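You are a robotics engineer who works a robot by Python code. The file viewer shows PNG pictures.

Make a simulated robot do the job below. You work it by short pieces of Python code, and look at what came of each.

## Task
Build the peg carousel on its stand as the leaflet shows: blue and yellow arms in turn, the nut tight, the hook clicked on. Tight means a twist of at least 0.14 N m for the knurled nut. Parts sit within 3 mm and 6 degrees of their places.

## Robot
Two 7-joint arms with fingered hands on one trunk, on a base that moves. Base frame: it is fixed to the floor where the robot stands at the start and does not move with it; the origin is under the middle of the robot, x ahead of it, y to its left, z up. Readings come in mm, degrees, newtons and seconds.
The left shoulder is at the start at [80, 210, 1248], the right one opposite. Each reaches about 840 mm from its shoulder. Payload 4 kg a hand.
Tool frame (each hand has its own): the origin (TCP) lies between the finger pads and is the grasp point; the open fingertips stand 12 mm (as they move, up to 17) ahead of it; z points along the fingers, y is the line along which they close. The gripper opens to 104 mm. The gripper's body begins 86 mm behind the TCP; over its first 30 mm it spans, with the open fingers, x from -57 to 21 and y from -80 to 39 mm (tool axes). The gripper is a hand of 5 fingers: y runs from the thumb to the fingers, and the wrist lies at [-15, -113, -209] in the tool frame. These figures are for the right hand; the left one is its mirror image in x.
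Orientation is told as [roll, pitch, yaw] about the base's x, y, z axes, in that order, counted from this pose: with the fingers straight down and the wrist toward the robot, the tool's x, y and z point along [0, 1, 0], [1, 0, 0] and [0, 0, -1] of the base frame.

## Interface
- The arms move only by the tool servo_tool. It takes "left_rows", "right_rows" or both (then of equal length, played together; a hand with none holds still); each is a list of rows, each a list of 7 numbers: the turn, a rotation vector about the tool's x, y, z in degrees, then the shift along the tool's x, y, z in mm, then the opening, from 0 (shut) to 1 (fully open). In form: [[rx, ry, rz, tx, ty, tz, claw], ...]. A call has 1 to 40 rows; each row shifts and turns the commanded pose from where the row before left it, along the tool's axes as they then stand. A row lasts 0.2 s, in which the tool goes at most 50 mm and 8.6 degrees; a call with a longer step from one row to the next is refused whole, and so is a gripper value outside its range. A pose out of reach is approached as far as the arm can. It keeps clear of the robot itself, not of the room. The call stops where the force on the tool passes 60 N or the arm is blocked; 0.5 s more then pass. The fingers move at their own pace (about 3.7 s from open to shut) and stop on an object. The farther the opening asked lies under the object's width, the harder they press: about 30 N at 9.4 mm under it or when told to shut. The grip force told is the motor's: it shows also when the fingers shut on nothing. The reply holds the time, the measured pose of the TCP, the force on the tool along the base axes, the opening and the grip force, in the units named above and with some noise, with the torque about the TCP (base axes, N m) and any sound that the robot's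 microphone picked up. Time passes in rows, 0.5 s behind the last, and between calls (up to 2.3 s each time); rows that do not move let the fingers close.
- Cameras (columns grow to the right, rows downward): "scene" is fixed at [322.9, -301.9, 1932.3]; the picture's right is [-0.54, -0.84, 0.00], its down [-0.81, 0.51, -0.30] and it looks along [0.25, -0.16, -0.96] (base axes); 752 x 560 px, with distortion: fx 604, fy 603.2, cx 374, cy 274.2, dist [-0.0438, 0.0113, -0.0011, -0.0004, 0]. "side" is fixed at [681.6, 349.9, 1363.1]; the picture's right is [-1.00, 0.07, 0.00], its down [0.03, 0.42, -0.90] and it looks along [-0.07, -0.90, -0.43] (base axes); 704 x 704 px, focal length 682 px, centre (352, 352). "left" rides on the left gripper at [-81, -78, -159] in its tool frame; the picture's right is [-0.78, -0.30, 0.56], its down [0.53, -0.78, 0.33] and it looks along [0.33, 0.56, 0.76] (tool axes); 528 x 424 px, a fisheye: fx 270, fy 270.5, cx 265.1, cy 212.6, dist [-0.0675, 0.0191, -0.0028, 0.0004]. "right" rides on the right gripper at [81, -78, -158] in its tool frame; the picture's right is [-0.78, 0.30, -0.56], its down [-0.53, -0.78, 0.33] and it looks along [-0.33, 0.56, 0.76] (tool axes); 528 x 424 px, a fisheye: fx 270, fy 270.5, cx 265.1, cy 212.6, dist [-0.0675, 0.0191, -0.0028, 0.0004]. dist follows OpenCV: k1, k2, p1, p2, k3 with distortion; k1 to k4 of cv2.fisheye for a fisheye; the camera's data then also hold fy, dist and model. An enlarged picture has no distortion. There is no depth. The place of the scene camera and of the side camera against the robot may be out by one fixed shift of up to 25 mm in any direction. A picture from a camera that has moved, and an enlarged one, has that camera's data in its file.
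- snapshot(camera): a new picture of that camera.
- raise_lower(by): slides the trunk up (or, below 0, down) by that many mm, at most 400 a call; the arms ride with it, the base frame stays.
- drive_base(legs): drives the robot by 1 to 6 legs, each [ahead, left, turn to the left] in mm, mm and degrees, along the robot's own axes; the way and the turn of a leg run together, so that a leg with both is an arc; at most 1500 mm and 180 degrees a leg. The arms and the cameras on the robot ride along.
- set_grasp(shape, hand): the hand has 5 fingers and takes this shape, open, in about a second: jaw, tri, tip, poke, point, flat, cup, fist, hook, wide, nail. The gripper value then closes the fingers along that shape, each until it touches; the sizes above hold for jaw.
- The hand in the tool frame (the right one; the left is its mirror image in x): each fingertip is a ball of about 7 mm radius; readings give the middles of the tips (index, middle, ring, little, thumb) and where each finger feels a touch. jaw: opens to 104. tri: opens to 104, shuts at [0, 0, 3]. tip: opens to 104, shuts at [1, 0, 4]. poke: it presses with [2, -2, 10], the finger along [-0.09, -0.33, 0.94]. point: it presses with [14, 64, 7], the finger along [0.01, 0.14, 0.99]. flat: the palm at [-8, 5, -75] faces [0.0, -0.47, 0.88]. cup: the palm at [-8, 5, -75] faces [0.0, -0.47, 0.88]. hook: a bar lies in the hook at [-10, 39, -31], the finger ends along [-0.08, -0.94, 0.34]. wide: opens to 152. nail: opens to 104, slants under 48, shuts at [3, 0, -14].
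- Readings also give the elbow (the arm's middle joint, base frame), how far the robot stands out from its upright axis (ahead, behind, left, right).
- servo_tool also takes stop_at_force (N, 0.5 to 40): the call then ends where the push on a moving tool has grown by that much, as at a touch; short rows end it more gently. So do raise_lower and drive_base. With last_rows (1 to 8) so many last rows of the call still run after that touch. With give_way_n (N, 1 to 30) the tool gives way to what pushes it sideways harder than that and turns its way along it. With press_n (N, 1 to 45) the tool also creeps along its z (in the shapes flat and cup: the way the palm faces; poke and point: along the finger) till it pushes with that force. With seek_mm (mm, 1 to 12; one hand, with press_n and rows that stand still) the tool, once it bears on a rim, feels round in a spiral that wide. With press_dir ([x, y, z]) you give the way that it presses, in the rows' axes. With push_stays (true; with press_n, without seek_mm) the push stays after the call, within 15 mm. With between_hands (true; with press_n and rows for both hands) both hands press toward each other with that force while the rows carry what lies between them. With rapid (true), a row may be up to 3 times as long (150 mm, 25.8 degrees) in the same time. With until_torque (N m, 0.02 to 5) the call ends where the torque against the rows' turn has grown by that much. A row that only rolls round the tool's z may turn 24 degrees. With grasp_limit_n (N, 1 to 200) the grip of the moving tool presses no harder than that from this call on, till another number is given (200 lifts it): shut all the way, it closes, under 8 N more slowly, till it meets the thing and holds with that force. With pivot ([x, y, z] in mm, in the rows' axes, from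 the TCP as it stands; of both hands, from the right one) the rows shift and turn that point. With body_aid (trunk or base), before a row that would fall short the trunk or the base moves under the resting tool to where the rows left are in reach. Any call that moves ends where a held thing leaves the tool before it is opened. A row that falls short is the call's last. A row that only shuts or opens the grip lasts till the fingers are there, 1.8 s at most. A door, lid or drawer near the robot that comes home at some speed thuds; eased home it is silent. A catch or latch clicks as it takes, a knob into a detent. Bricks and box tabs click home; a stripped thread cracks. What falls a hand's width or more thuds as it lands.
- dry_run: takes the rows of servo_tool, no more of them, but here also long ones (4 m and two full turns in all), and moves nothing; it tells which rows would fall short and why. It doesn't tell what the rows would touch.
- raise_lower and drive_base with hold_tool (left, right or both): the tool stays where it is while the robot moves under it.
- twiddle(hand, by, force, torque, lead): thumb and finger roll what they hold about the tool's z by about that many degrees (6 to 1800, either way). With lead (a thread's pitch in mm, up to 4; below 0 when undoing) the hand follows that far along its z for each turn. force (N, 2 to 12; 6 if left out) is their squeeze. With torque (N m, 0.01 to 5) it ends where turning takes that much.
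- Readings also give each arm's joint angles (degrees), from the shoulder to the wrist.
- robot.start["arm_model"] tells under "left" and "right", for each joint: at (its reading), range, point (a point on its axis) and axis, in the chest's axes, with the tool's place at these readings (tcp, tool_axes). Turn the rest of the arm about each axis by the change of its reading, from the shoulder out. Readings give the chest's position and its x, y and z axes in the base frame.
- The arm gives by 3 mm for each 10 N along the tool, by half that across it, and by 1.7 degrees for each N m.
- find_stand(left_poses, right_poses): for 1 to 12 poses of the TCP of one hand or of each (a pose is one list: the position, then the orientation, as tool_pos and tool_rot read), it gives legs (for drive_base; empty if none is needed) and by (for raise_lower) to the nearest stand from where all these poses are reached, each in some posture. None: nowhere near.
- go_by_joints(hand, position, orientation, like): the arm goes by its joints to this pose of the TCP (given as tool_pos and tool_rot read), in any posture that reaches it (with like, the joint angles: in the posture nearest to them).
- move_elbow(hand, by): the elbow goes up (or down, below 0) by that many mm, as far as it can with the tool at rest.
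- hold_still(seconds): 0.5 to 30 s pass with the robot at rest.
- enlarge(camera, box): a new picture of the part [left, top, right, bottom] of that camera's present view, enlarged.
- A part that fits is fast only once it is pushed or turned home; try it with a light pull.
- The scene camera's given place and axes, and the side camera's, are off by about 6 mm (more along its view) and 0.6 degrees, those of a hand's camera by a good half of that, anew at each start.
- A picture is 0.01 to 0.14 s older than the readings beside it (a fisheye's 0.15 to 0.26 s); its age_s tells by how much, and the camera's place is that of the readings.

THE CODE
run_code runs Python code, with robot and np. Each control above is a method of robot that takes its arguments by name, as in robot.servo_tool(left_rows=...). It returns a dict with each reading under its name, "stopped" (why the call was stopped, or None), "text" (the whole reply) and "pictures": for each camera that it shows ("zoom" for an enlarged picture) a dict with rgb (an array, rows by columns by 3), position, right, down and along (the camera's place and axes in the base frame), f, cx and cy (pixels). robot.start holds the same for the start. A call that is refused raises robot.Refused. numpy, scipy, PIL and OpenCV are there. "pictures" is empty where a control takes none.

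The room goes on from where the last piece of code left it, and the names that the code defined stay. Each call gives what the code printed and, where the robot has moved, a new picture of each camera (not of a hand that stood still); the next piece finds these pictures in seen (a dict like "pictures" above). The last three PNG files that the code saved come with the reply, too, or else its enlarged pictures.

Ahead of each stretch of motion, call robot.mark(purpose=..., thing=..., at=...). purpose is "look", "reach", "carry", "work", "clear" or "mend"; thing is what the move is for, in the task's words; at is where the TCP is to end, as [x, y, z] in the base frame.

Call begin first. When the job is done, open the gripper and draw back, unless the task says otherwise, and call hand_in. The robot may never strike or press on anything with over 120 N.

Request:
begin()

```text
The code runs in /workdir/runs/start0.
time: 0.0
left_tool_pos: [454.8, -42.0, 1162.6]
left_tool_rot: [0.1, 0.0, 0.0]
left_contact_force: [0.0, -0.4, 0.2]
left_torque: [0.0, 0.01, 0.04]
left_grip_width: 103.5
left_finger_force: 0.0
left_shape: jaw
left_fingertips: [[-6.0, 57.0, 2.1], [10.9, 59.4, 3.5], [27.7, 59.6, 0.3], [42.8, 57.0, -18.5], [-0.3, -58.3, 2.1]]
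left_joint angles: [1.6, 87.9, -60.8, 96.0, 49.4, -115.3, 74.4]
left_elbow: [380.7, 235.3, 1226.1]
right_tool_pos: [231.2, -663.2, 1111.9]
right_tool_rot: [0.0, 0.0, 0.0]
right_contact_force: [-1.2, 0.6, 0.1]
right_torque: [-0.01, 0.0, 0.0]
right_grip_width: 103.5
right_finger_force: 0.2
right_shape: jaw
right_fingertips: [[6.1, 58.2, 3.3], [-11.4, 59.3, 4.3], [-28.0, 58.9, 0.2], [-43.7, 57.3, -18.6], [0.1, -60.0, 2.1]]
right_joint angles: [99.1, 67.3, -24.0, 68.6, 66.4, -110.5, -49.9]
right_elbow: [29.5, -475.8, 1115.1]
trunk travel left (down, up): [-623.0, 217.0]
robot x, y, heading: [-0.1, 0.4, 0.2]
stands out: [532.0, 270.0, 297.0, 728.0]
chest position: [2.5, -2.3, 1248.4]
chest axes: [[1.0, 0.0, -0.0019], [0.0, 1.0, 0.0018], [0.0019, -0.0018, 1.0]]
at 0 s; pictures: scene, right, left, side
```

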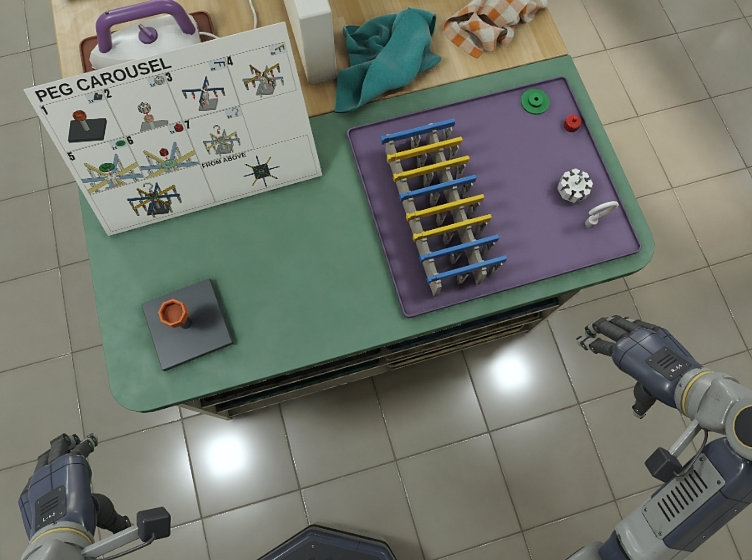

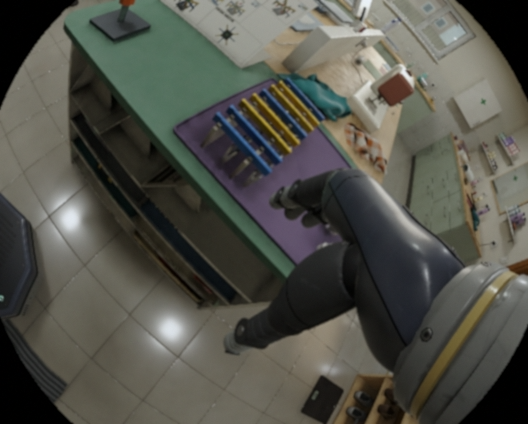

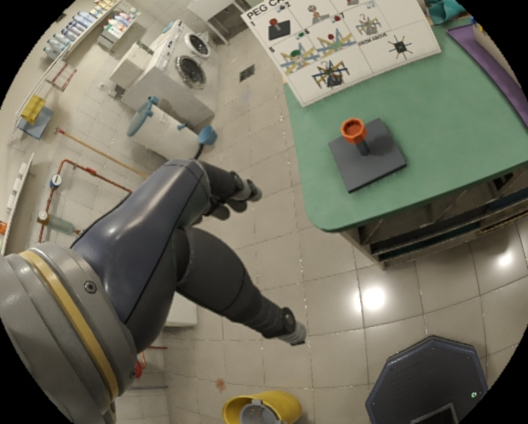

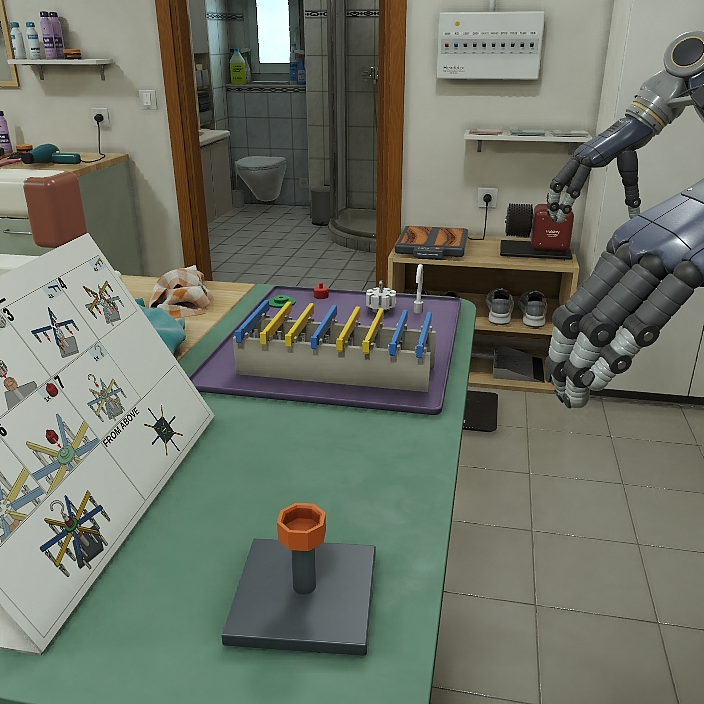

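```python
from PIL import Image
import cv2
def save(p,name): Image.fromarray(p['rgb']).save(name)
def zoom(cam,box,name=None):
    r=robot.enlarge(camera=cam,box=box); p=r['pictures']['zoom']
    if name: save(p,name)
    return p
p=zoom('scene',[20,20,180,140],'a.png'); print({k:v for k,v in p.items() if k!='rgb'},p['rgb'].shape)
p=zoom('scene',[160,20,320,140],'b.png')
p=zoom('scene',[60,110,220,240],'c.png')
print(robot.start.keys())
```

```text
{'position': array([ 322.9, -301.9, 1932.3]), 'right': array([-0.5354, -0.8446,  0.    ]), 'down': array([-0.8069,  0.5115, -0.2955]), 'along': array([ 0.2496, -0.1582, -0.9553]), 'f': 2731.2, 'cx': 1632.6, 'cy': 1171.6, 'age_s': 0.124} (561, 752, 3)
dict_keys(['stopped', 'text', 'time', 'left_tool_pos', 'left_tool_rot', 'left_contact_force', 'left_torque', 'left_grip_width', 'left_finger_force', 'left_shape', 'left_fingertips', 'left_joint angles', 'left_elbow', 'right_tool_pos', 'right_tool_rot', 'right_contact_force', 'right_torque', 'right_grip_width', 'right_finger_force', 'right_shape', 'right_fingertips', 'right_joint angles', 'right_elbow', 'trunk travel left (down, up)', 'robot x, y, heading', 'stands out', 'chest position', 'chest axes', 'pictures', 'arm_model'])
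at 0 s; pictures: a.png, b.png, c.png
```

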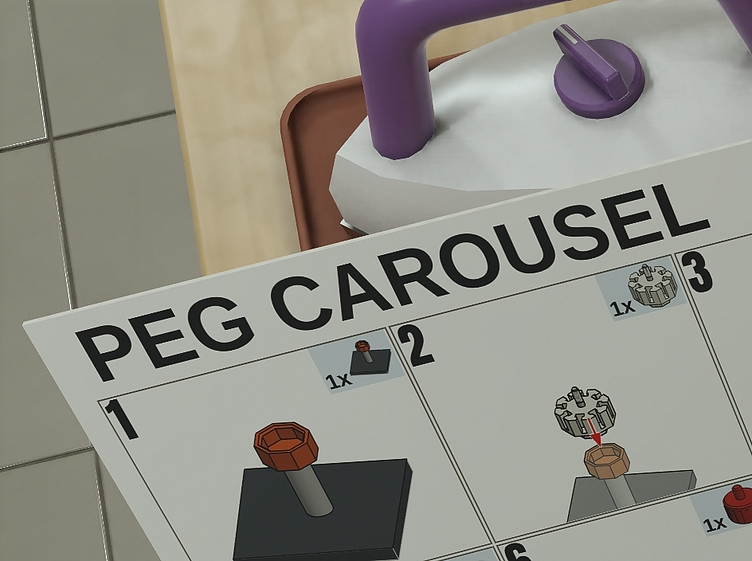

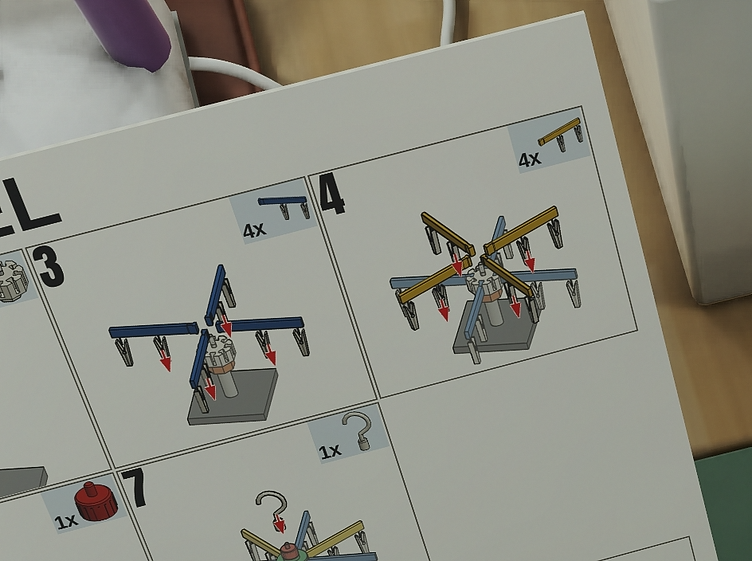

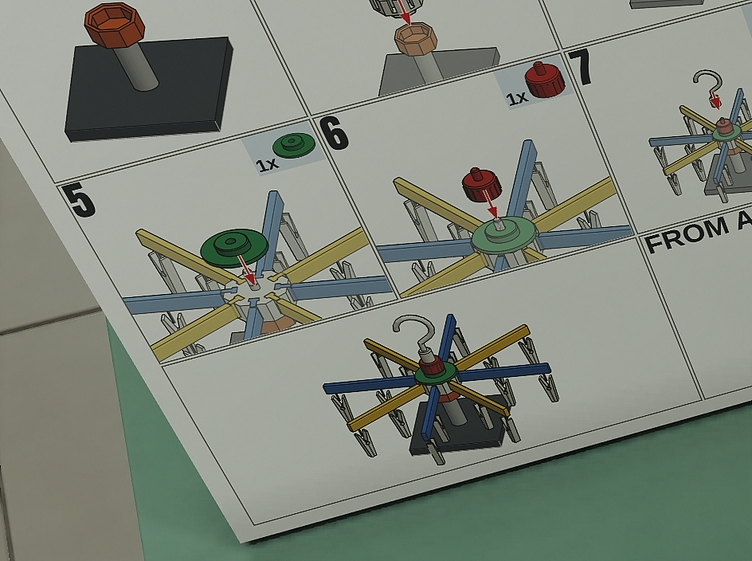

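```python
p=zoom('scene',[190,110,310,200],'a.png')
p=zoom('scene',[120,75,190,135],'b.png')
p=zoom('scene',[170,60,250,120],'c.png')
```

```text
at 0 s; pictures: a.png, b.png, c.png
```

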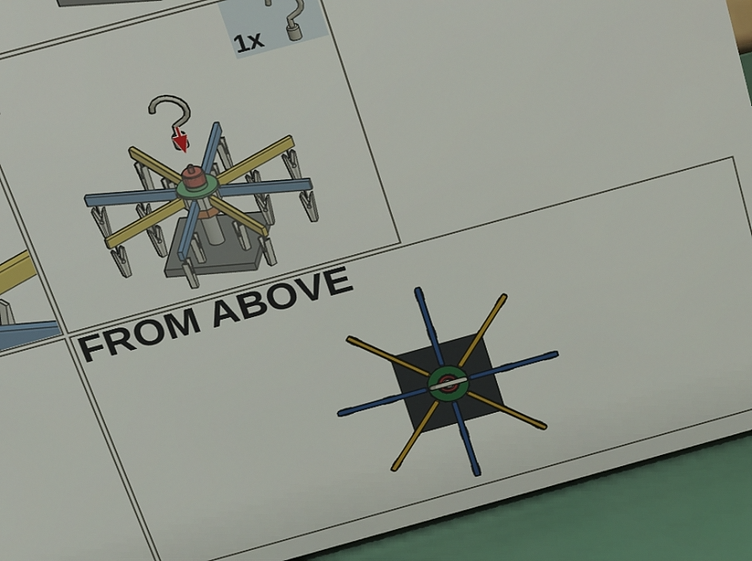

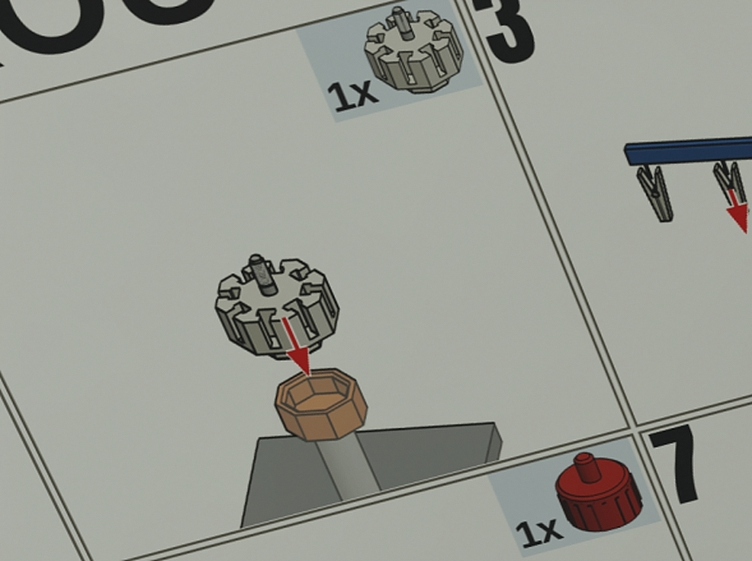

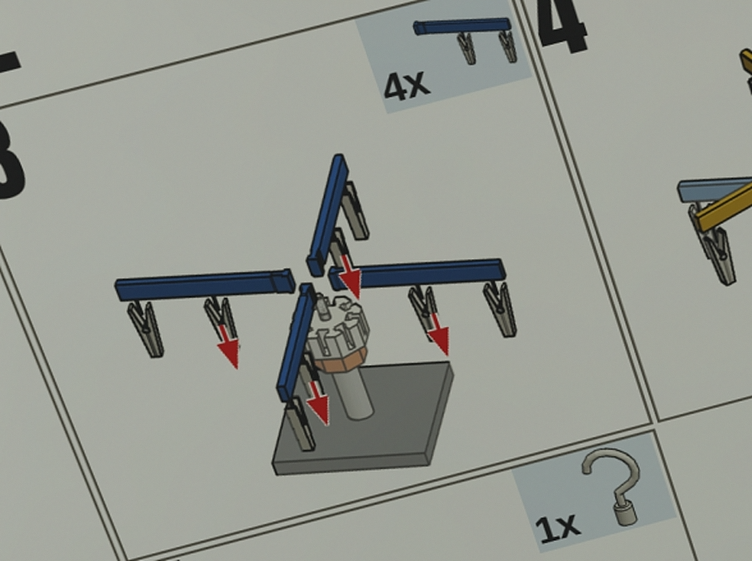

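```python
p=zoom('scene',[360,105,540,305],'a.png')
p=zoom('scene',[540,160,630,235],'b.png')
p=zoom('scene',[505,75,595,145],'c.png')
```

```text
at 0 s; pictures: a.png, b.png, c.png
```

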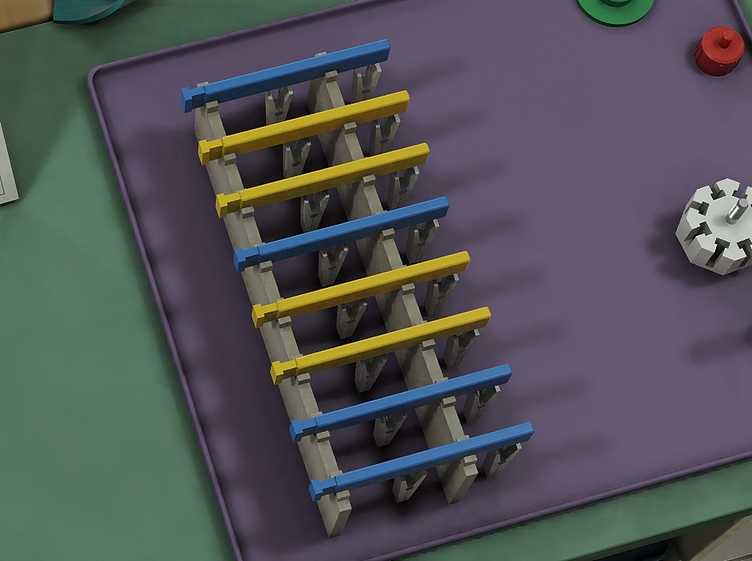

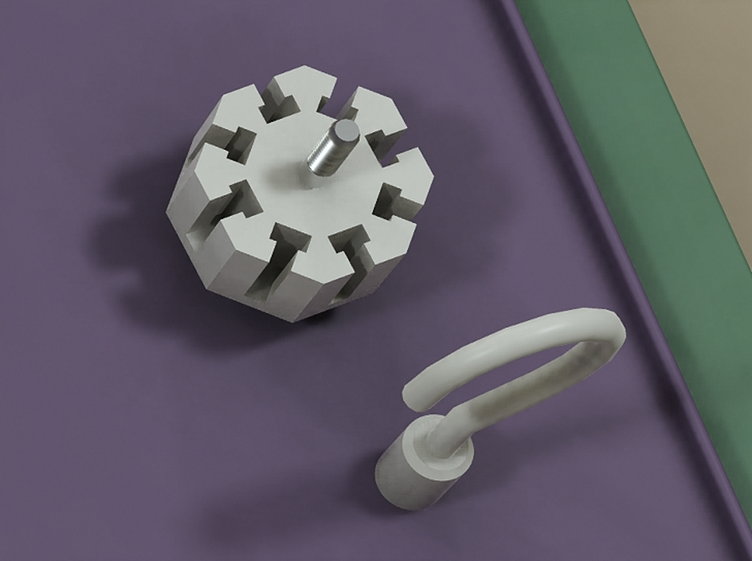

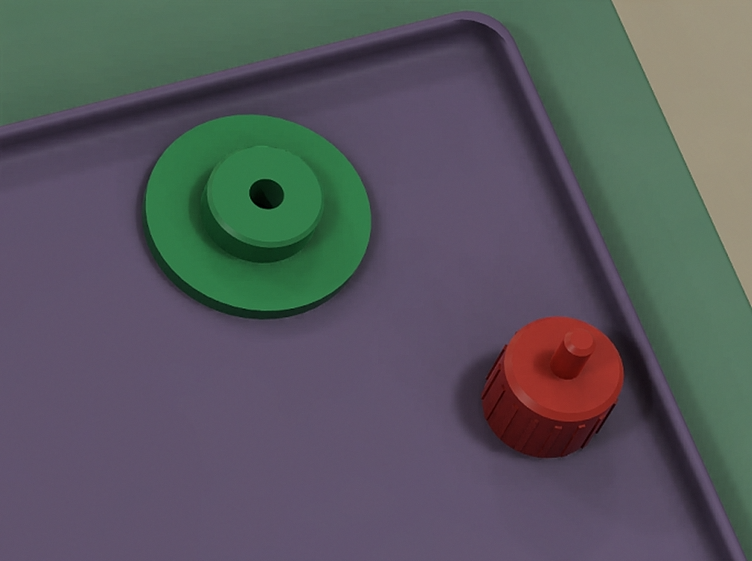

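```python
p=zoom('side',[220,250,450,420],'a.png')
p=zoom('side',[350,250,440,330],'b.png')
p=zoom('side',[255,260,345,330],'c.png')
```

```text
at 0 s; pictures: a.png, b.png, c.png
```

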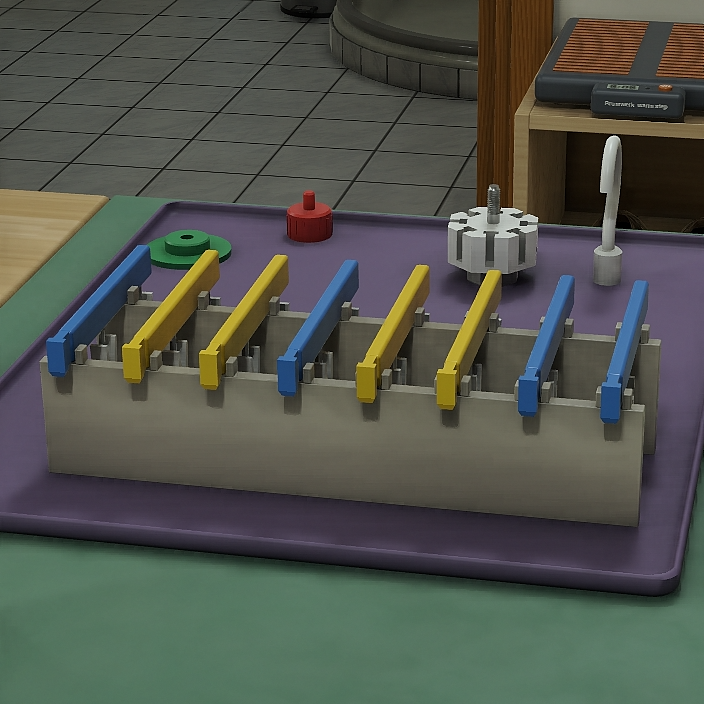

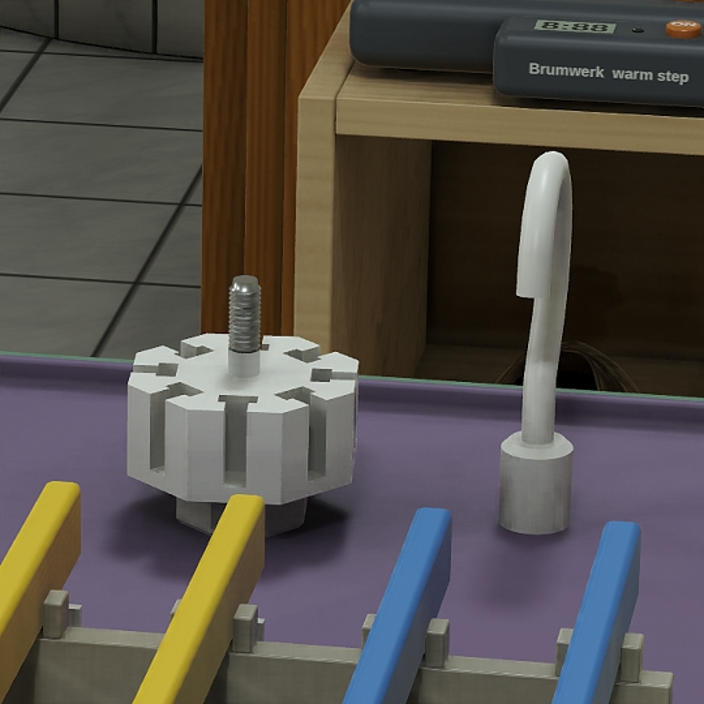

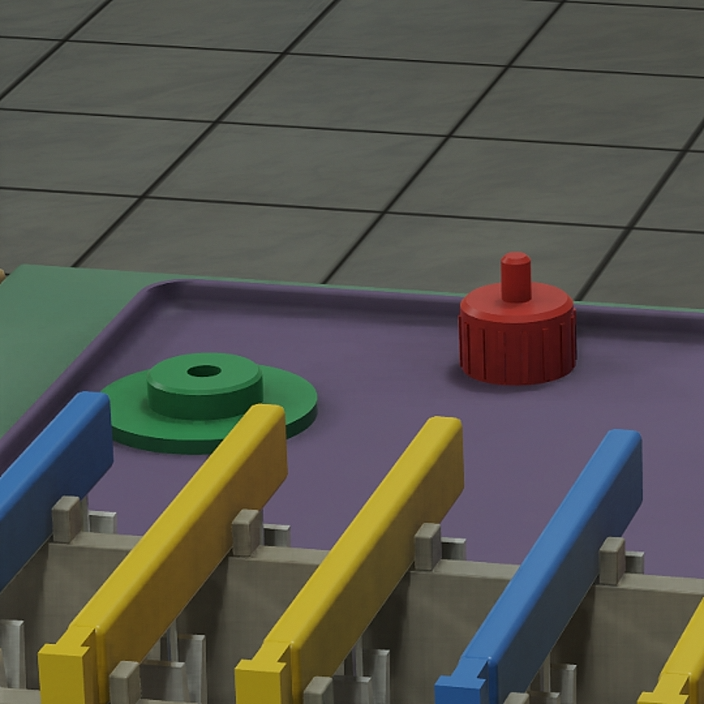

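```python
Zs=zoom('scene',[130,265,250,380],'a.png')
Zd=zoom('side',[210,490,390,670],'b.png')
Zd2=zoom('side',[265,490,340,565],'c.png')
for k,p in robot.start['pictures'].items(): print(k,{a:b for a,b in p.items() if a!='rgb'})
print(robot.start['arm_model'])
```

```text
scene {'position': array([ 322.9, -301.9, 1932.3]), 'right': array([-0.5354, -0.8446,  0.    ]), 'down': array([-0.8069,  0.5115, -0.2955]), 'along': array([ 0.2496, -0.1582, -0.9553]), 'f': 604.0, 'cx': 374.0, 'cy': 274.2, 'fy': 603.2, 'dist': array([-0.0438,  0.0113, -0.0011, -0.0004,  0.    ]), 'model': 'radial', 'age_s': 0.124}
right {'position': array([ 152. , -582.7, 1270.4]), 'right': array([ 0.2977, -0.7762,  0.5558]), 'down': array([-0.7776, -0.5349, -0.3306]), 'along': array([ 0.5539, -0.3337, -0.7628]), 'f': 270.0, 'cx': 265.1, 'cy': 212.6, 'fy': 270.5, 'dist': array([-0.0675,  0.0191, -0.0028,  0.0004]), 'model': 'fisheye', 'age_s': 0.187}
left {'position': array([ 377.4, -123. , 1322.5]), 'right': array([-0.2962, -0.7756, -0.5573]), 'down': array([-0.7777,  0.5347, -0.3306]), 'along': array([ 0.5544,  0.3356, -0.7616]), 'f': 270.0, 'cx': 265.1, 'cy': 212.6, 'fy': 270.5, 'dist': array([-0.0675,  0.0191, -0.0028,  0.0004]), 'model': 'fisheye', 'age_s': 0.234}
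side {'position': array([ 681.6,  349.9, 1363.1]), 'right': array([-0.9973,  0.0739,  0.    ]), 'down': array([ 0.0315,  0.4247, -0.9048]), 'along': array([-0.0669, -0.9023, -0.4258]), 'f': 682.5, 'cx': 352.0, 'cy': 352.0, 'age_s': 0.124}
{'left': {'at': [1.62, 87.89, -60.84, 96.05, 49.35, -115.32, 74.42], 'range': [[-107.0, 107.0], [-66.0, 124.0], [-147.0, 147.0], [2.0, 147.0], [-164.0, 164.0], [-115.0, 115.0], [-172.0, 172.0]], 'point': [[77.6, 212.4, 69.9], [77.7, 212.3, -0.1], [167.6, 214.8, -3.3], [376.5, 238.2, -20.4], [350.5, 156.0, 26.3], [337.5, -21.4, 126.1], [379.7, -21.5, 70.3]], 'axis': [[-0.0019, 0.0018, 1.0], [0.0283, -0.9996, 0.0019], [-0.999, -0.0282, 0.035], [-0.0167, -0.4896, -0.8718], [0.0638, 0.8696, -0.4896], [-0.7679, -0.2706, -0.5806], [-0.6034, 0.0014, 0.7975]], 'slides': [False, False, False, False, False, False, False], 'tcp': [451.3, -36.8, -82.8], 'tool_axes': [[-0.0008, 1.0, -0.0023], [1.0, 0.0008, 0.0019], [0.0019, -0.0023, -1.0]]}, 'right': {'at': [99.08, 67.3, -24.05, 68.63, 66.43, -110.54, -49.91], 'range': [[-107.0, 107.0], [-66.0, 124.0], [-147.0, 147.0], [2.0, 147.0], [-164.0, 164.0], [-115.0, 115.0], [-172.0, 172.0]], 'point': [[77.6, -207.6, 70.6], [77.7, -207.7, 0.6], [64.6, -289.8, -34.0], [27.3, -473.0, -131.6], [58.3, -527.6, -56.3], [113.1, -673.4, 75.4], [155.4, -673.6, 19.7]], 'axis': [[0.0019, -0.0018, -1.0], [-0.9875, 0.1578, -0.0021], [-0.1449, -0.9117, -0.3845], [-0.9273, -0.0105, 0.3742], [0.2687, -0.7147, 0.6458], [-0.6098, -0.6452, -0.4603], [0.6039, -0.0021, -0.797]], 'slides': [False, False, False, False, False, False, False], 'tcp': [227.2, -659.0, -133.5], 'tool_axes': [[0.0001, 1.0, -0.0026], [1.0, -0.0001, 0.0027], [0.0027, -0.0026, -1.0]]}}
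at 0 s; pictures: a.png, b.png, c.png
```

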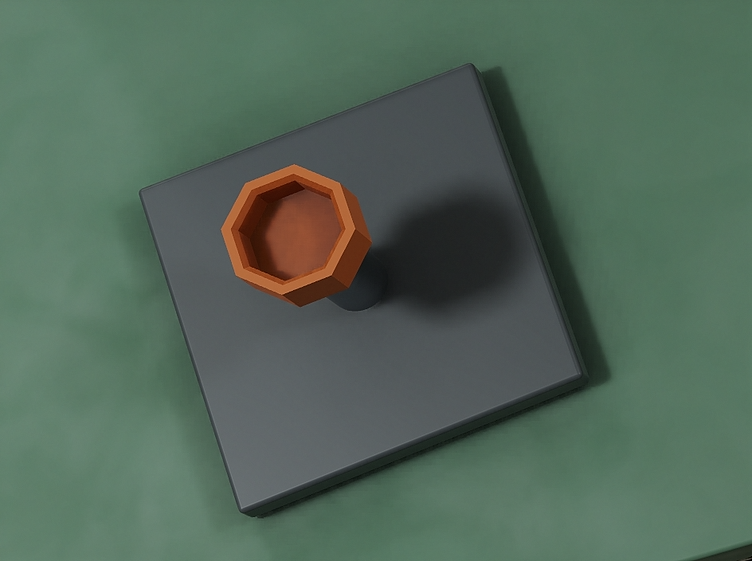

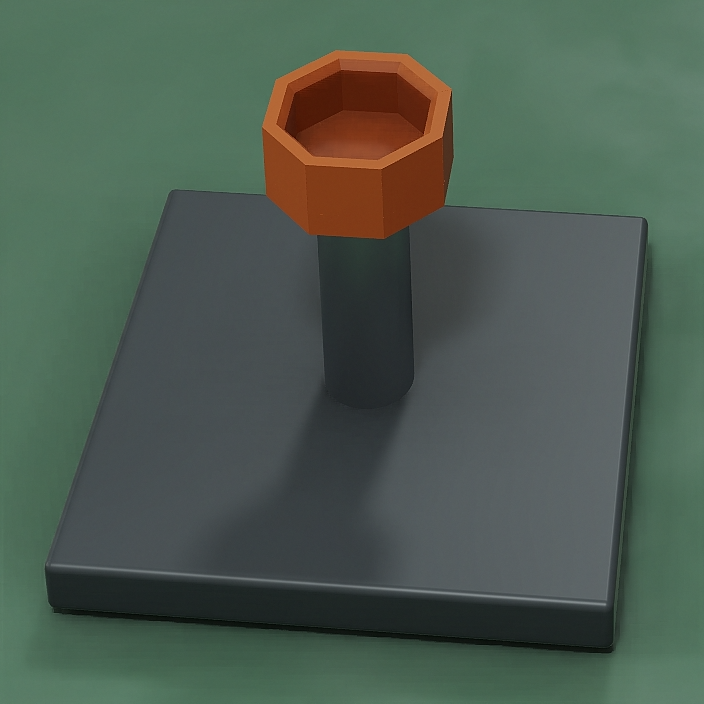

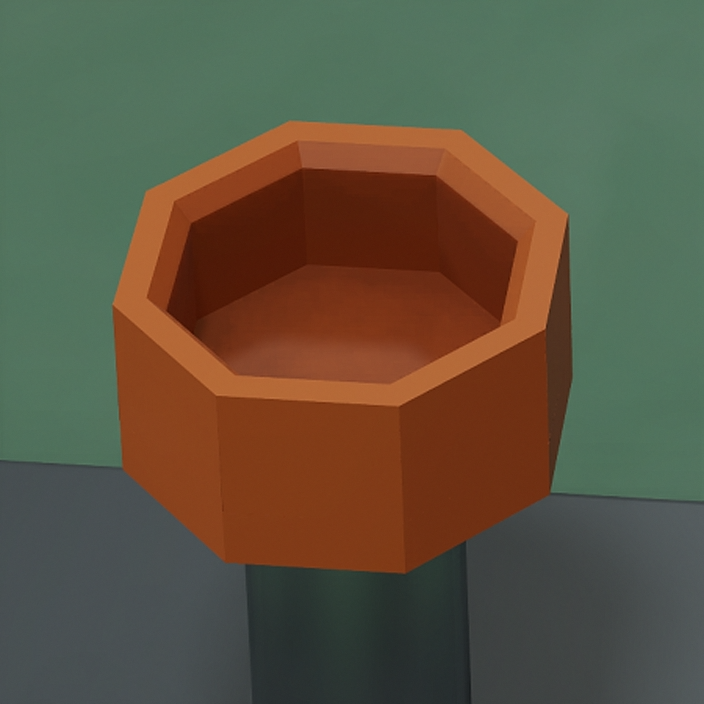

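```python
from scipy.spatial.transform import Rotation as Rot
from scipy.optimize import least_squares
np.set_printoptions(precision=2,suppress=True,linewidth=150)
def camR(p):
    M=np.array([p['right'],p['down'],p['along']],float).T
    U,S,Vt=np.linalg.svd(M); return U@Vt
def nrm(p,u,v):
    f=p['f']; fy=p.get('fy',f)
    K=np.array([[f,0,p['cx']],[0,fy,p['cy']],[0,0,1.]])
    pt=np.array([[[u,v]]],float)
    if p.get('model')=='fisheye': x=cv2.fisheye.undistortPoints(pt,K,np.array(p['dist'],float))[0,0]
    elif p.get('model')=='radial': x=cv2.undistortPoints(pt,K,np.array(p['dist'],float))[0,0]
    else: x=np.array([(u-p['cx'])/f,(v-p['cy'])/fy])
    d=np.array([x[0],x[1],1.]); return d/np.linalg.norm(d)
def ray(p,u,v): return np.array(p['position'],float),camR(p)@nrm(p,u,v)
def proj(p,X):
    X=np.atleast_2d(np.array(X,float)); c=(X-p['position'])@camR(p)
    f=p['f']; fy=p.get('fy',f)
    K=np.array([[f,0,p['cx']],[0,fy,p['cy']],[0,0,1.]])
    if p.get('model')=='fisheye': return cv2.fisheye.projectPoints(c[None],np.zeros(3),np.zeros(3),K,np.array(p['dist'],float))[0][0]
    if p.get('model')=='radial': return cv2.projectPoints(c,np.zeros(3),np.zeros(3),K,np.array(p['dist'],float))[0][:,0]
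    return np.c_[c[:,0]/c[:,2]*f+p['cx'],c[:,1]/c[:,2]*fy+p['cy']]
def tri(*rays):
    A=np.zeros((3,3));b=np.zeros(3)
    for o,d in rays:
        M=np.eye(3)-np.outer(d,d);A+=M;b+=M@o
    X=np.linalg.solve(A,b)
    return X,[round(float(np.linalg.norm(np.cross(X-o,d))),2) for o,d in rays]
def onz(p,u,v,z):
    o,d=ray(p,u,v); return o+d*(z-o[2])/d[2]
S_arms=zoom('scene',[360,105,540,305]);S_hub=zoom('scene',[540,160,630,235]);S_cap=zoom('scene',[505,75,595,145])
D_arms=zoom('side',[220,250,450,420]);D_hub=zoom('side',[350,250,440,330]);D_cap=zoom('side',[255,260,345,330])
print('socket',tri(ray(Zs,289,229),ray(Zd2,344,260)))
print('bolt top',tri(ray(S_hub,346,131),ray(D_hub,245,280)))
print('cap top',tri(ray(S_cap,266,194),ray(D_cap,204,371)))
print('nut top',tri(ray(S_cap,579,343),ray(D_cap,516,257)))
print('arm0 head',tri(ray(S_arms,187,94),ray(D_arms,58,342)))
print('arm0 end',tri(ray(S_arms,388,44),ray(D_arms,144,247)))
print('arm7 head',tri(ray(S_arms,314,486),ray(D_arms,611,387)))
print('arm7 end',tri(ray(S_arms,532,428),ray(D_arms,641,283)))
P0=robot.start['pictures']
L0=zoom('left',[310,100,420,200],'a.png')
R0=zoom('right',[170,60,350,220],'b.png')
R0b=zoom('right',[80,0,170,70],'c.png')
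```

```text
socket (array([ 693.75, -144.71,  968.19]), [3.66, 3.66])
bolt top (array([ 535.78, -889.1 ,  928.95]), [2.75, 2.75])
cap top (array([ 732.18, -951.01,  877.77]), [3.83, 3.83])
nut top (array([ 649.85, -979.9 ,  896.14]), [3.19, 3.19])
arm0 head (array([ 787.27, -617.15,  949.32]), [4.74, 4.74])
arm0 end (array([ 749.06, -750.9 ,  947.46]), [3.9, 3.9])
arm7 head (array([ 520.72, -537.12,  951.14]), [3.04, 3.04])
arm7 end (array([ 481.22, -672.75,  948.13]), [2.12, 2.12])
at 0 s; pictures: a.png, b.png, c.png
```

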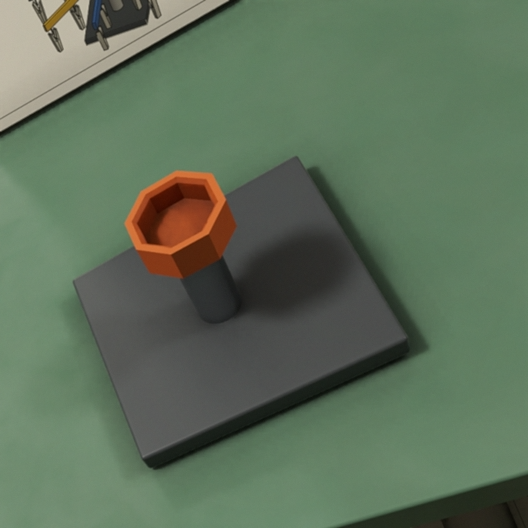

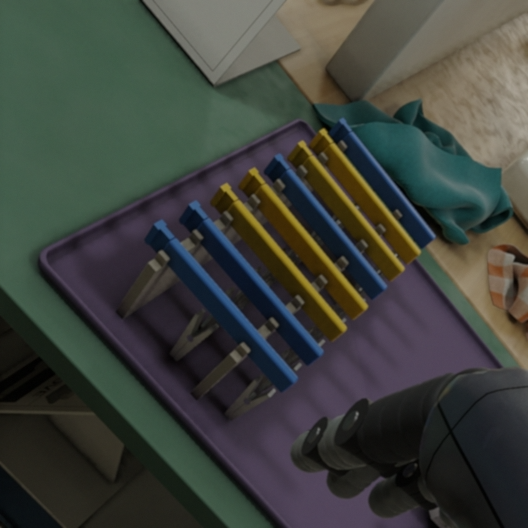

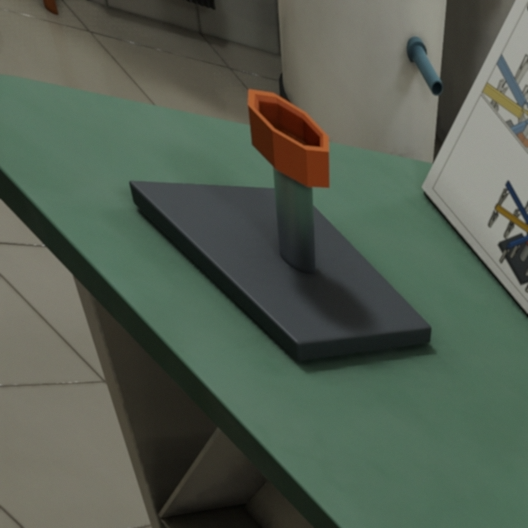

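```python
sc=P0['scene'];sd=P0['side'];lc=P0['left'];rc=P0['right']
print('stand corners top')
for a,b,c in [((139,191),(47,562),(74,283)),((473,63),(173,190),(297,157)),((583,375),(647,218),(408,340)),((241,512),(611,603),(143,460))]:
    print(tri(ray(Zs,*a),ray(Zd,*b)),tri(ray(Zs,*a),ray(Zd,*b),ray(L0,*c)))
print('leaflet')
for a,b in [((109,235),(42,652)),((322,176),(214,416)),((284,22),(87,233))]:
    print(tri(ray(sc,*a),ray(sd,*b)))
print('leaflet top-left',onz(sc,24,89,1100))
print('table edge')
for uv in [(140,411),(300,362),(500,308),(630,274),(655,240),(570,56),(108,380),(85,240)]: print(uv,onz(sc,*uv,862))
print('cabinet floor'); 
for uv in [(228,419),(530,333)]: print(uv,onz(sc,*uv,0))
print('base')
for uv in [(258,559),(312,524),(385,538),(402,559)]: print(uv,onz(sc,*uv,250),onz(sc,*uv,300))
print('socket L/R',tri(ray(L0,178,212),ray(R0b,288,120)))
AM=robot.start['arm_model']
def fk(hand,q,full=False):
    m=AM[hand]; R=np.eye(3); t=np.zeros(3); pts=[];axs=[]
    for i in range(7):
        a=np.array(m['axis'][i]);a=a/np.linalg.norm(a);p=np.array(m['point'][i])
        pts.append(R@p+t);axs.append(R@a)
        Ri=Rot.from_rotvec(a*np.radians(q[i]-m['at'][i])).as_matrix()
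        t=t+R@(p-Ri@p);R=R@Ri
    P=R@np.array(m['tcp'])+t;RR=R@np.array(m['tool_axes']).T
    return (P,RR,np.array(pts),np.array(axs)) if full else (P,RR)
for h in ['left','right']:
    print(fk(h,[0]*7,True))
```

```text
stand corners top
(array([766.33, -91.78, 889.2 ]), [4.18, 4.18]) (array([ 766.96, -105.77,  874.71]), [17.89, 2.84, 17.88])
(array([ 745.7 , -218.33,  885.3 ]), [4.25, 4.25]) (array([ 744.01, -232.4 ,  876.57]), [16.41, 4.22, 17.8])
(array([ 620.2 , -196.61,  886.05]), [3.39, 3.39]) (array([ 616.53, -210.3 ,  878.87]), [15.76, 4.97, 17.88])
(array([641.21, -70.5 , 889.49]), [3.13, 3.13]) (array([639.3 , -84.19, 876.4 ]), [17.14, 3.6, 17.84])
leaflet
(array([924.81, -96.75, 875.4 ]), [5.77, 5.77])
(array([ 818.19, -498.49,  871.33]), [3.94, 3.94])
(array([ 964.36, -540.16, 1128.54]), [4.84, 4.84])
leaflet top-left [1109.8  -128.65 1100.  ]
table edge
(140, 411) [609.57   0.4  862.  ]
(300, 362) [ 534.73 -280.41  862.  ]
(500, 308) [ 424.51 -638.94  862.  ]
(630, 274) [ 346.33 -883.58  862.  ]
(655, 240) [ 373.15 -968.07  862.  ]
(570, 56) [  788.36 -1086.87   862.  ]
(108, 380) [688.79  25.15 862.  ]
(85, 240) [954.77 -50.48 862.  ]
cabinet floor
(228, 419) [670.78  19.01   0.  ]
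(530, 333) [ 385.25 -944.05    0.  ]
base
(258, 559) [273.57  82.18 250.  ] [275.03  70.77 300.  ]
(312, 524) [272.66 -79.02 250.  ] [274.15 -85.64 300.  ]
(385, 538) [ 142.27 -221.24  250.  ] [ 147.64 -223.64  300.  ]
(402, 559) [  76.2  -230.78  250.  ] [  83.53 -232.89  300.  ]
socket L/R (array([ 686.77, -176.35,  954.  ]), [1.07, 1.07])
(array([  43.71,  195.75, -835.31]), array([[ 0. ,  0.8, -0.6],
       [ 1. , -0. , -0. ],
       [-0. , -0.6, -0.8]]), array([[  77.6 ,  212.4 ,   69.9 ],
       [  77.7 ,  212.3 ,   -0.1 ],
       [  77.82,  212.1 ,  -90.09],
       [  58.18,  211.75, -300.08],
       [  78.28,  211.6 , -396.04],
       [  78.6 ,  211.2 , -600.  ],
       [  78.72,  211.05, -669.96]]), array([[-0.,  0.,  1.],
       [ 0., -1.,  0.],
       [-0.,  0.,  1.],
       [ 0., -1.,  0.],
       [-0.,  0.,  1.],
       [ 0., -1.,  0.],
       [-0.,  0.,  1.]]))
(array([  44.21, -194.33, -834.82]), array([[ 0. ,  0.8, -0.6],
       [ 1. , -0. , -0. ],
       [-0. , -0.6, -0.8]]), array([[  77.6 , -207.6 ,   70.6 ],
       [  77.71, -207.76,    0.6 ],
       [  77.91, -207.98,  -89.45],
       [  58.34, -208.36, -299.44],
       [  78.54, -208.54, -395.38],
       [  78.94, -208.94, -599.35],
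       [  79.16, -209.04, -669.29]]), array([[ 0., -0., -1.],
       [ 0., -1.,  0.],
       [ 0., -0., -1.],
       [-0., -1.,  0.],
       [ 0., -0., -1.],
       [ 0., -1.,  0.],
       [ 0., -0., -1.]]))
at 0 s; pictures: none, as the robot has not moved
```

```python
a=zoom('side',[385,335,435,370],'a.png')
b=zoom('scene',[415,245,465,290],'b.png')
c=zoom('side',[228,320,298,360],'c.png')
```

```text
at 0 s; pictures: a.png, b.png, c.png
```

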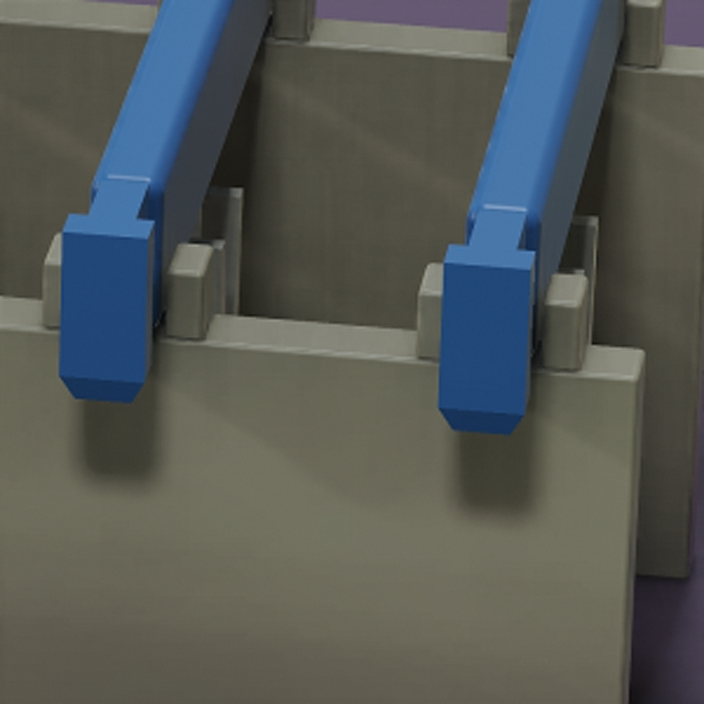

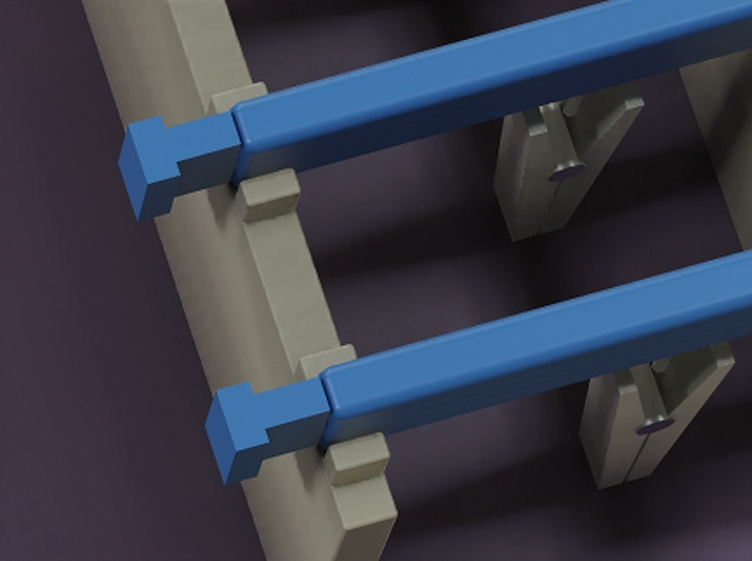

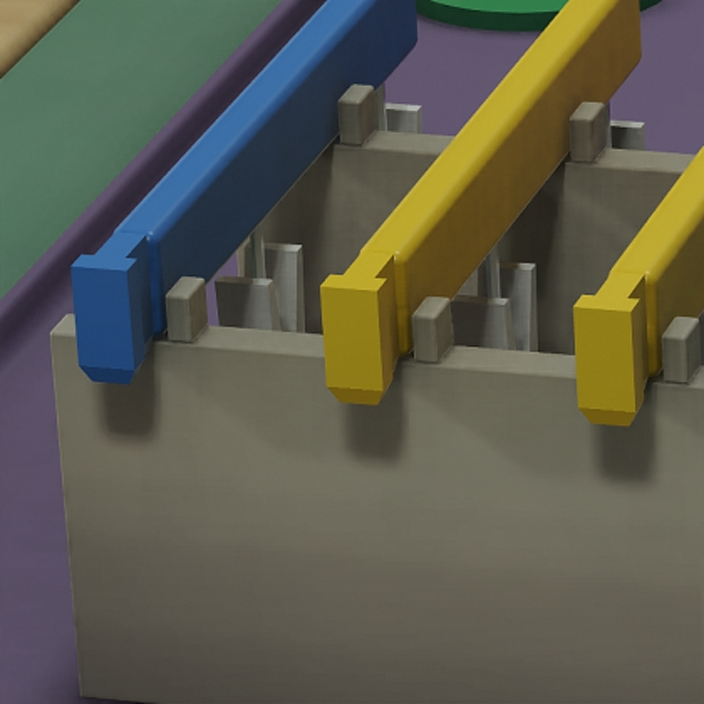

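```python
from scipy import ndimage as ndi
CAL={k:np.zeros(6) for k in ['scene','side','left','right']}
def zoom(cam,box,name=None):
    r=robot.enlarge(camera=cam,box=[int(round(b)) for b in box]); p=dict(r['pictures']['zoom']);p['cam']=cam
    p['rd']={k:v for k,v in r.items() if k!='pictures'}
    if name: save(p,name)
    return p
for p_,c_ in [(Zs,'scene'),(S_arms,'scene'),(S_hub,'scene'),(S_cap,'scene'),(sc,'scene'),(Zd,'side'),(Zd2,'side'),(D_arms,'side'),(D_hub,'side'),(D_cap,'side'),(sd,'side'),(L0,'left'),(lc,'left'),(R0,'right'),(R0b,'right'),(rc,'right'),(a,'side'),(b,'scene'),(c,'side')]: p_['cam']=c_
D_h7,S_h7,D_h0=a,b,c
def cc(p,cal=None):
    d=(cal or CAL)[p['cam']]; R=camR(p); q=dict(p)
    q['position']=np.array(p['position'])+R@d[:3]
    R2=R@Rot.from_rotvec(np.radians(d[3:])).as_matrix()
    q['right'],q['down'],q['along']=R2.T
    return q
OBS=[
 [(Zs,139,191),(Zd,47,562),(L0,74,283)],
 [(Zs,473,63),(Zd,173,190),(L0,297,157),(R0b,430,327)],
 [(Zs,583,375),(Zd,647,218),(L0,408,340),(R0b,300,344)],
 [(Zs,241,512),(Zd,611,603),(L0,143,460),(R0b,130,182)],
 [(Zs,289,229),(Zd2,344,256),(L0,178,212),(R0b,288,119)],
 [(S_hub,346,131),(D_hub,245,280)],
 [(S_cap,266,194),(D_cap,204,371)],
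 [(S_cap,579,343),(D_cap,516,257)],
 [(S_h7,219,388),(D_h7,442,264),(R0,161,220)],
 [(S_h7,240,450),(D_h7,531,269),(R0,151,229)],
 [(S_h7,128,125),(D_h7,62,234),(R0,194,201)],
 [(S_arms,187,94),(D_h0,104,262),(R0,339,123)],
 [(S_arms,388,44),(D_arms,144,247),(R0,433,239)],
 [(S_arms,532,428),(D_arms,641,283),(R0,294,381)],
 [(sc,109,235),(sd,42,652),(lc,302,106)],
 [(sc,322,176),(sd,214,416),(lc,441,52),(R0,215,83)],
]
cams=['scene','side','left','right']
SIG={'scene':[15]*3+[.5]*3,'side':[15]*3+[.5]*3,'left':[2.5]*3+[.25]*3,'right':[2.5]*3+[.25]*3}
def res(x):
    cal={k:x[6*i:6*i+6] for i,k in enumerate(cams)};r=[]
    for j,o in enumerate(OBS):
        X=x[24+3*j:27+3*j]
        for p,u,v in o: r+=list((proj(cc(p,cal),X)[0]-[u,v])/(2 if 'model' not in p and p['f']>800 else 1.5))
    for k in cams: r+=list(cal[k]/SIG[k])
    r+=list((camR(sc)@cal['scene'][:3]-camR(sd)@cal['side'][:3])/6)
    return np.array(r)
x0=np.r_[np.zeros(24),np.concatenate([tri(*[ray(*q) for q in o])[0] for o in OBS])]
s=least_squares(res,x0,loss='soft_l1')
for i,k in enumerate(cams): CAL[k]=s.x[6*i:6*i+6];print(k,CAL[k],camR(P0[k])@CAL[k][:3])
print(s.x[24:].reshape(-1,3));print(s.fun)
```

```text
scene [19.08 -2.77  4.29  0.09  0.76 -0.16] [ -6.91 -18.22  -3.28]
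side [ 4.36 -3.91 18.23  0.1  -0.17  0.32] [ -5.7  -17.79  -4.22]
left [-0.45  0.55  0.38 -0.01  0.03 -0.01] [-0.08  0.77 -0.22]
right [ 0.36 -0.3  -0.06  0.02 -0.16  0.11] [ 0.31 -0.1   0.35]
[[  762.07  -122.24   871.31]
 [  740.65  -249.66   869.94]
 [  613.27  -228.18   869.94]
 [  634.55  -100.87   870.91]
 [  687.5   -174.82   954.6 ]
 [  527.87  -929.32   917.83]
 [  727.41  -992.72   866.38]
 [  643.82 -1022.21   884.87]
 [  516.7   -572.16   939.59]
 [  507.69  -569.68   939.71]
 [  555.33  -582.86   939.7 ]
 [  782.8   -651.99   939.66]
 [  744.02  -787.86   937.55]
 [  472.74  -708.83   937.41]
 [  923.34  -126.3    858.97]
 [  815.14  -534.11   859.34]]
[ 0.05 -0.22  0.39  0.3  -0.34 -1.48 -0.49  0.28  0.09 -0.04  0.16  0.03  0.81  0.11  0.11  0.04 -0.66 -0.21  0.26  0.18 -1.43  0.19  0.49 -0.06
 -0.21  0.26  0.62 -0.18 -0.28 -0.58 -0.15  0.12  0.07 -0.17 -1.52  0.65  0.57  0.5  -0.04 -0.12  0.11  0.04  0.12  0.3  -0.31 -0.13 -0.04 -0.1
  0.1   0.04 -0.14  0.11 -0.08 -0.13 -0.08  0.71  0.17  0.03  0.09  0.21  1.1  -2.08 -0.08 -0.01  0.04 -0.01  0.19  0.16  0.25 -0.04  0.1   0.24
  1.51 -0.86  0.3  -0.06 -0.18 -0.26 -0.68 -0.01 -0.12 -0.79  0.13 -0.33 -0.71  0.29 -0.42 -0.04 -0.12 -0.18  0.82  0.87  0.01 -0.81 -0.13 -0.51
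  0.12 -0.05 -0.77  0.2   1.27 -0.18  0.29  0.18  1.52 -0.32  0.29 -0.26  1.22  0.19 -0.33  0.65 -0.18  0.22  0.15 -0.04  0.14 -0.04  0.14 -0.12
 -0.02  0.09 -0.63  0.43 -0.2  -0.07  0.16]
at 0 s; pictures: none, as the robot has not moved
```

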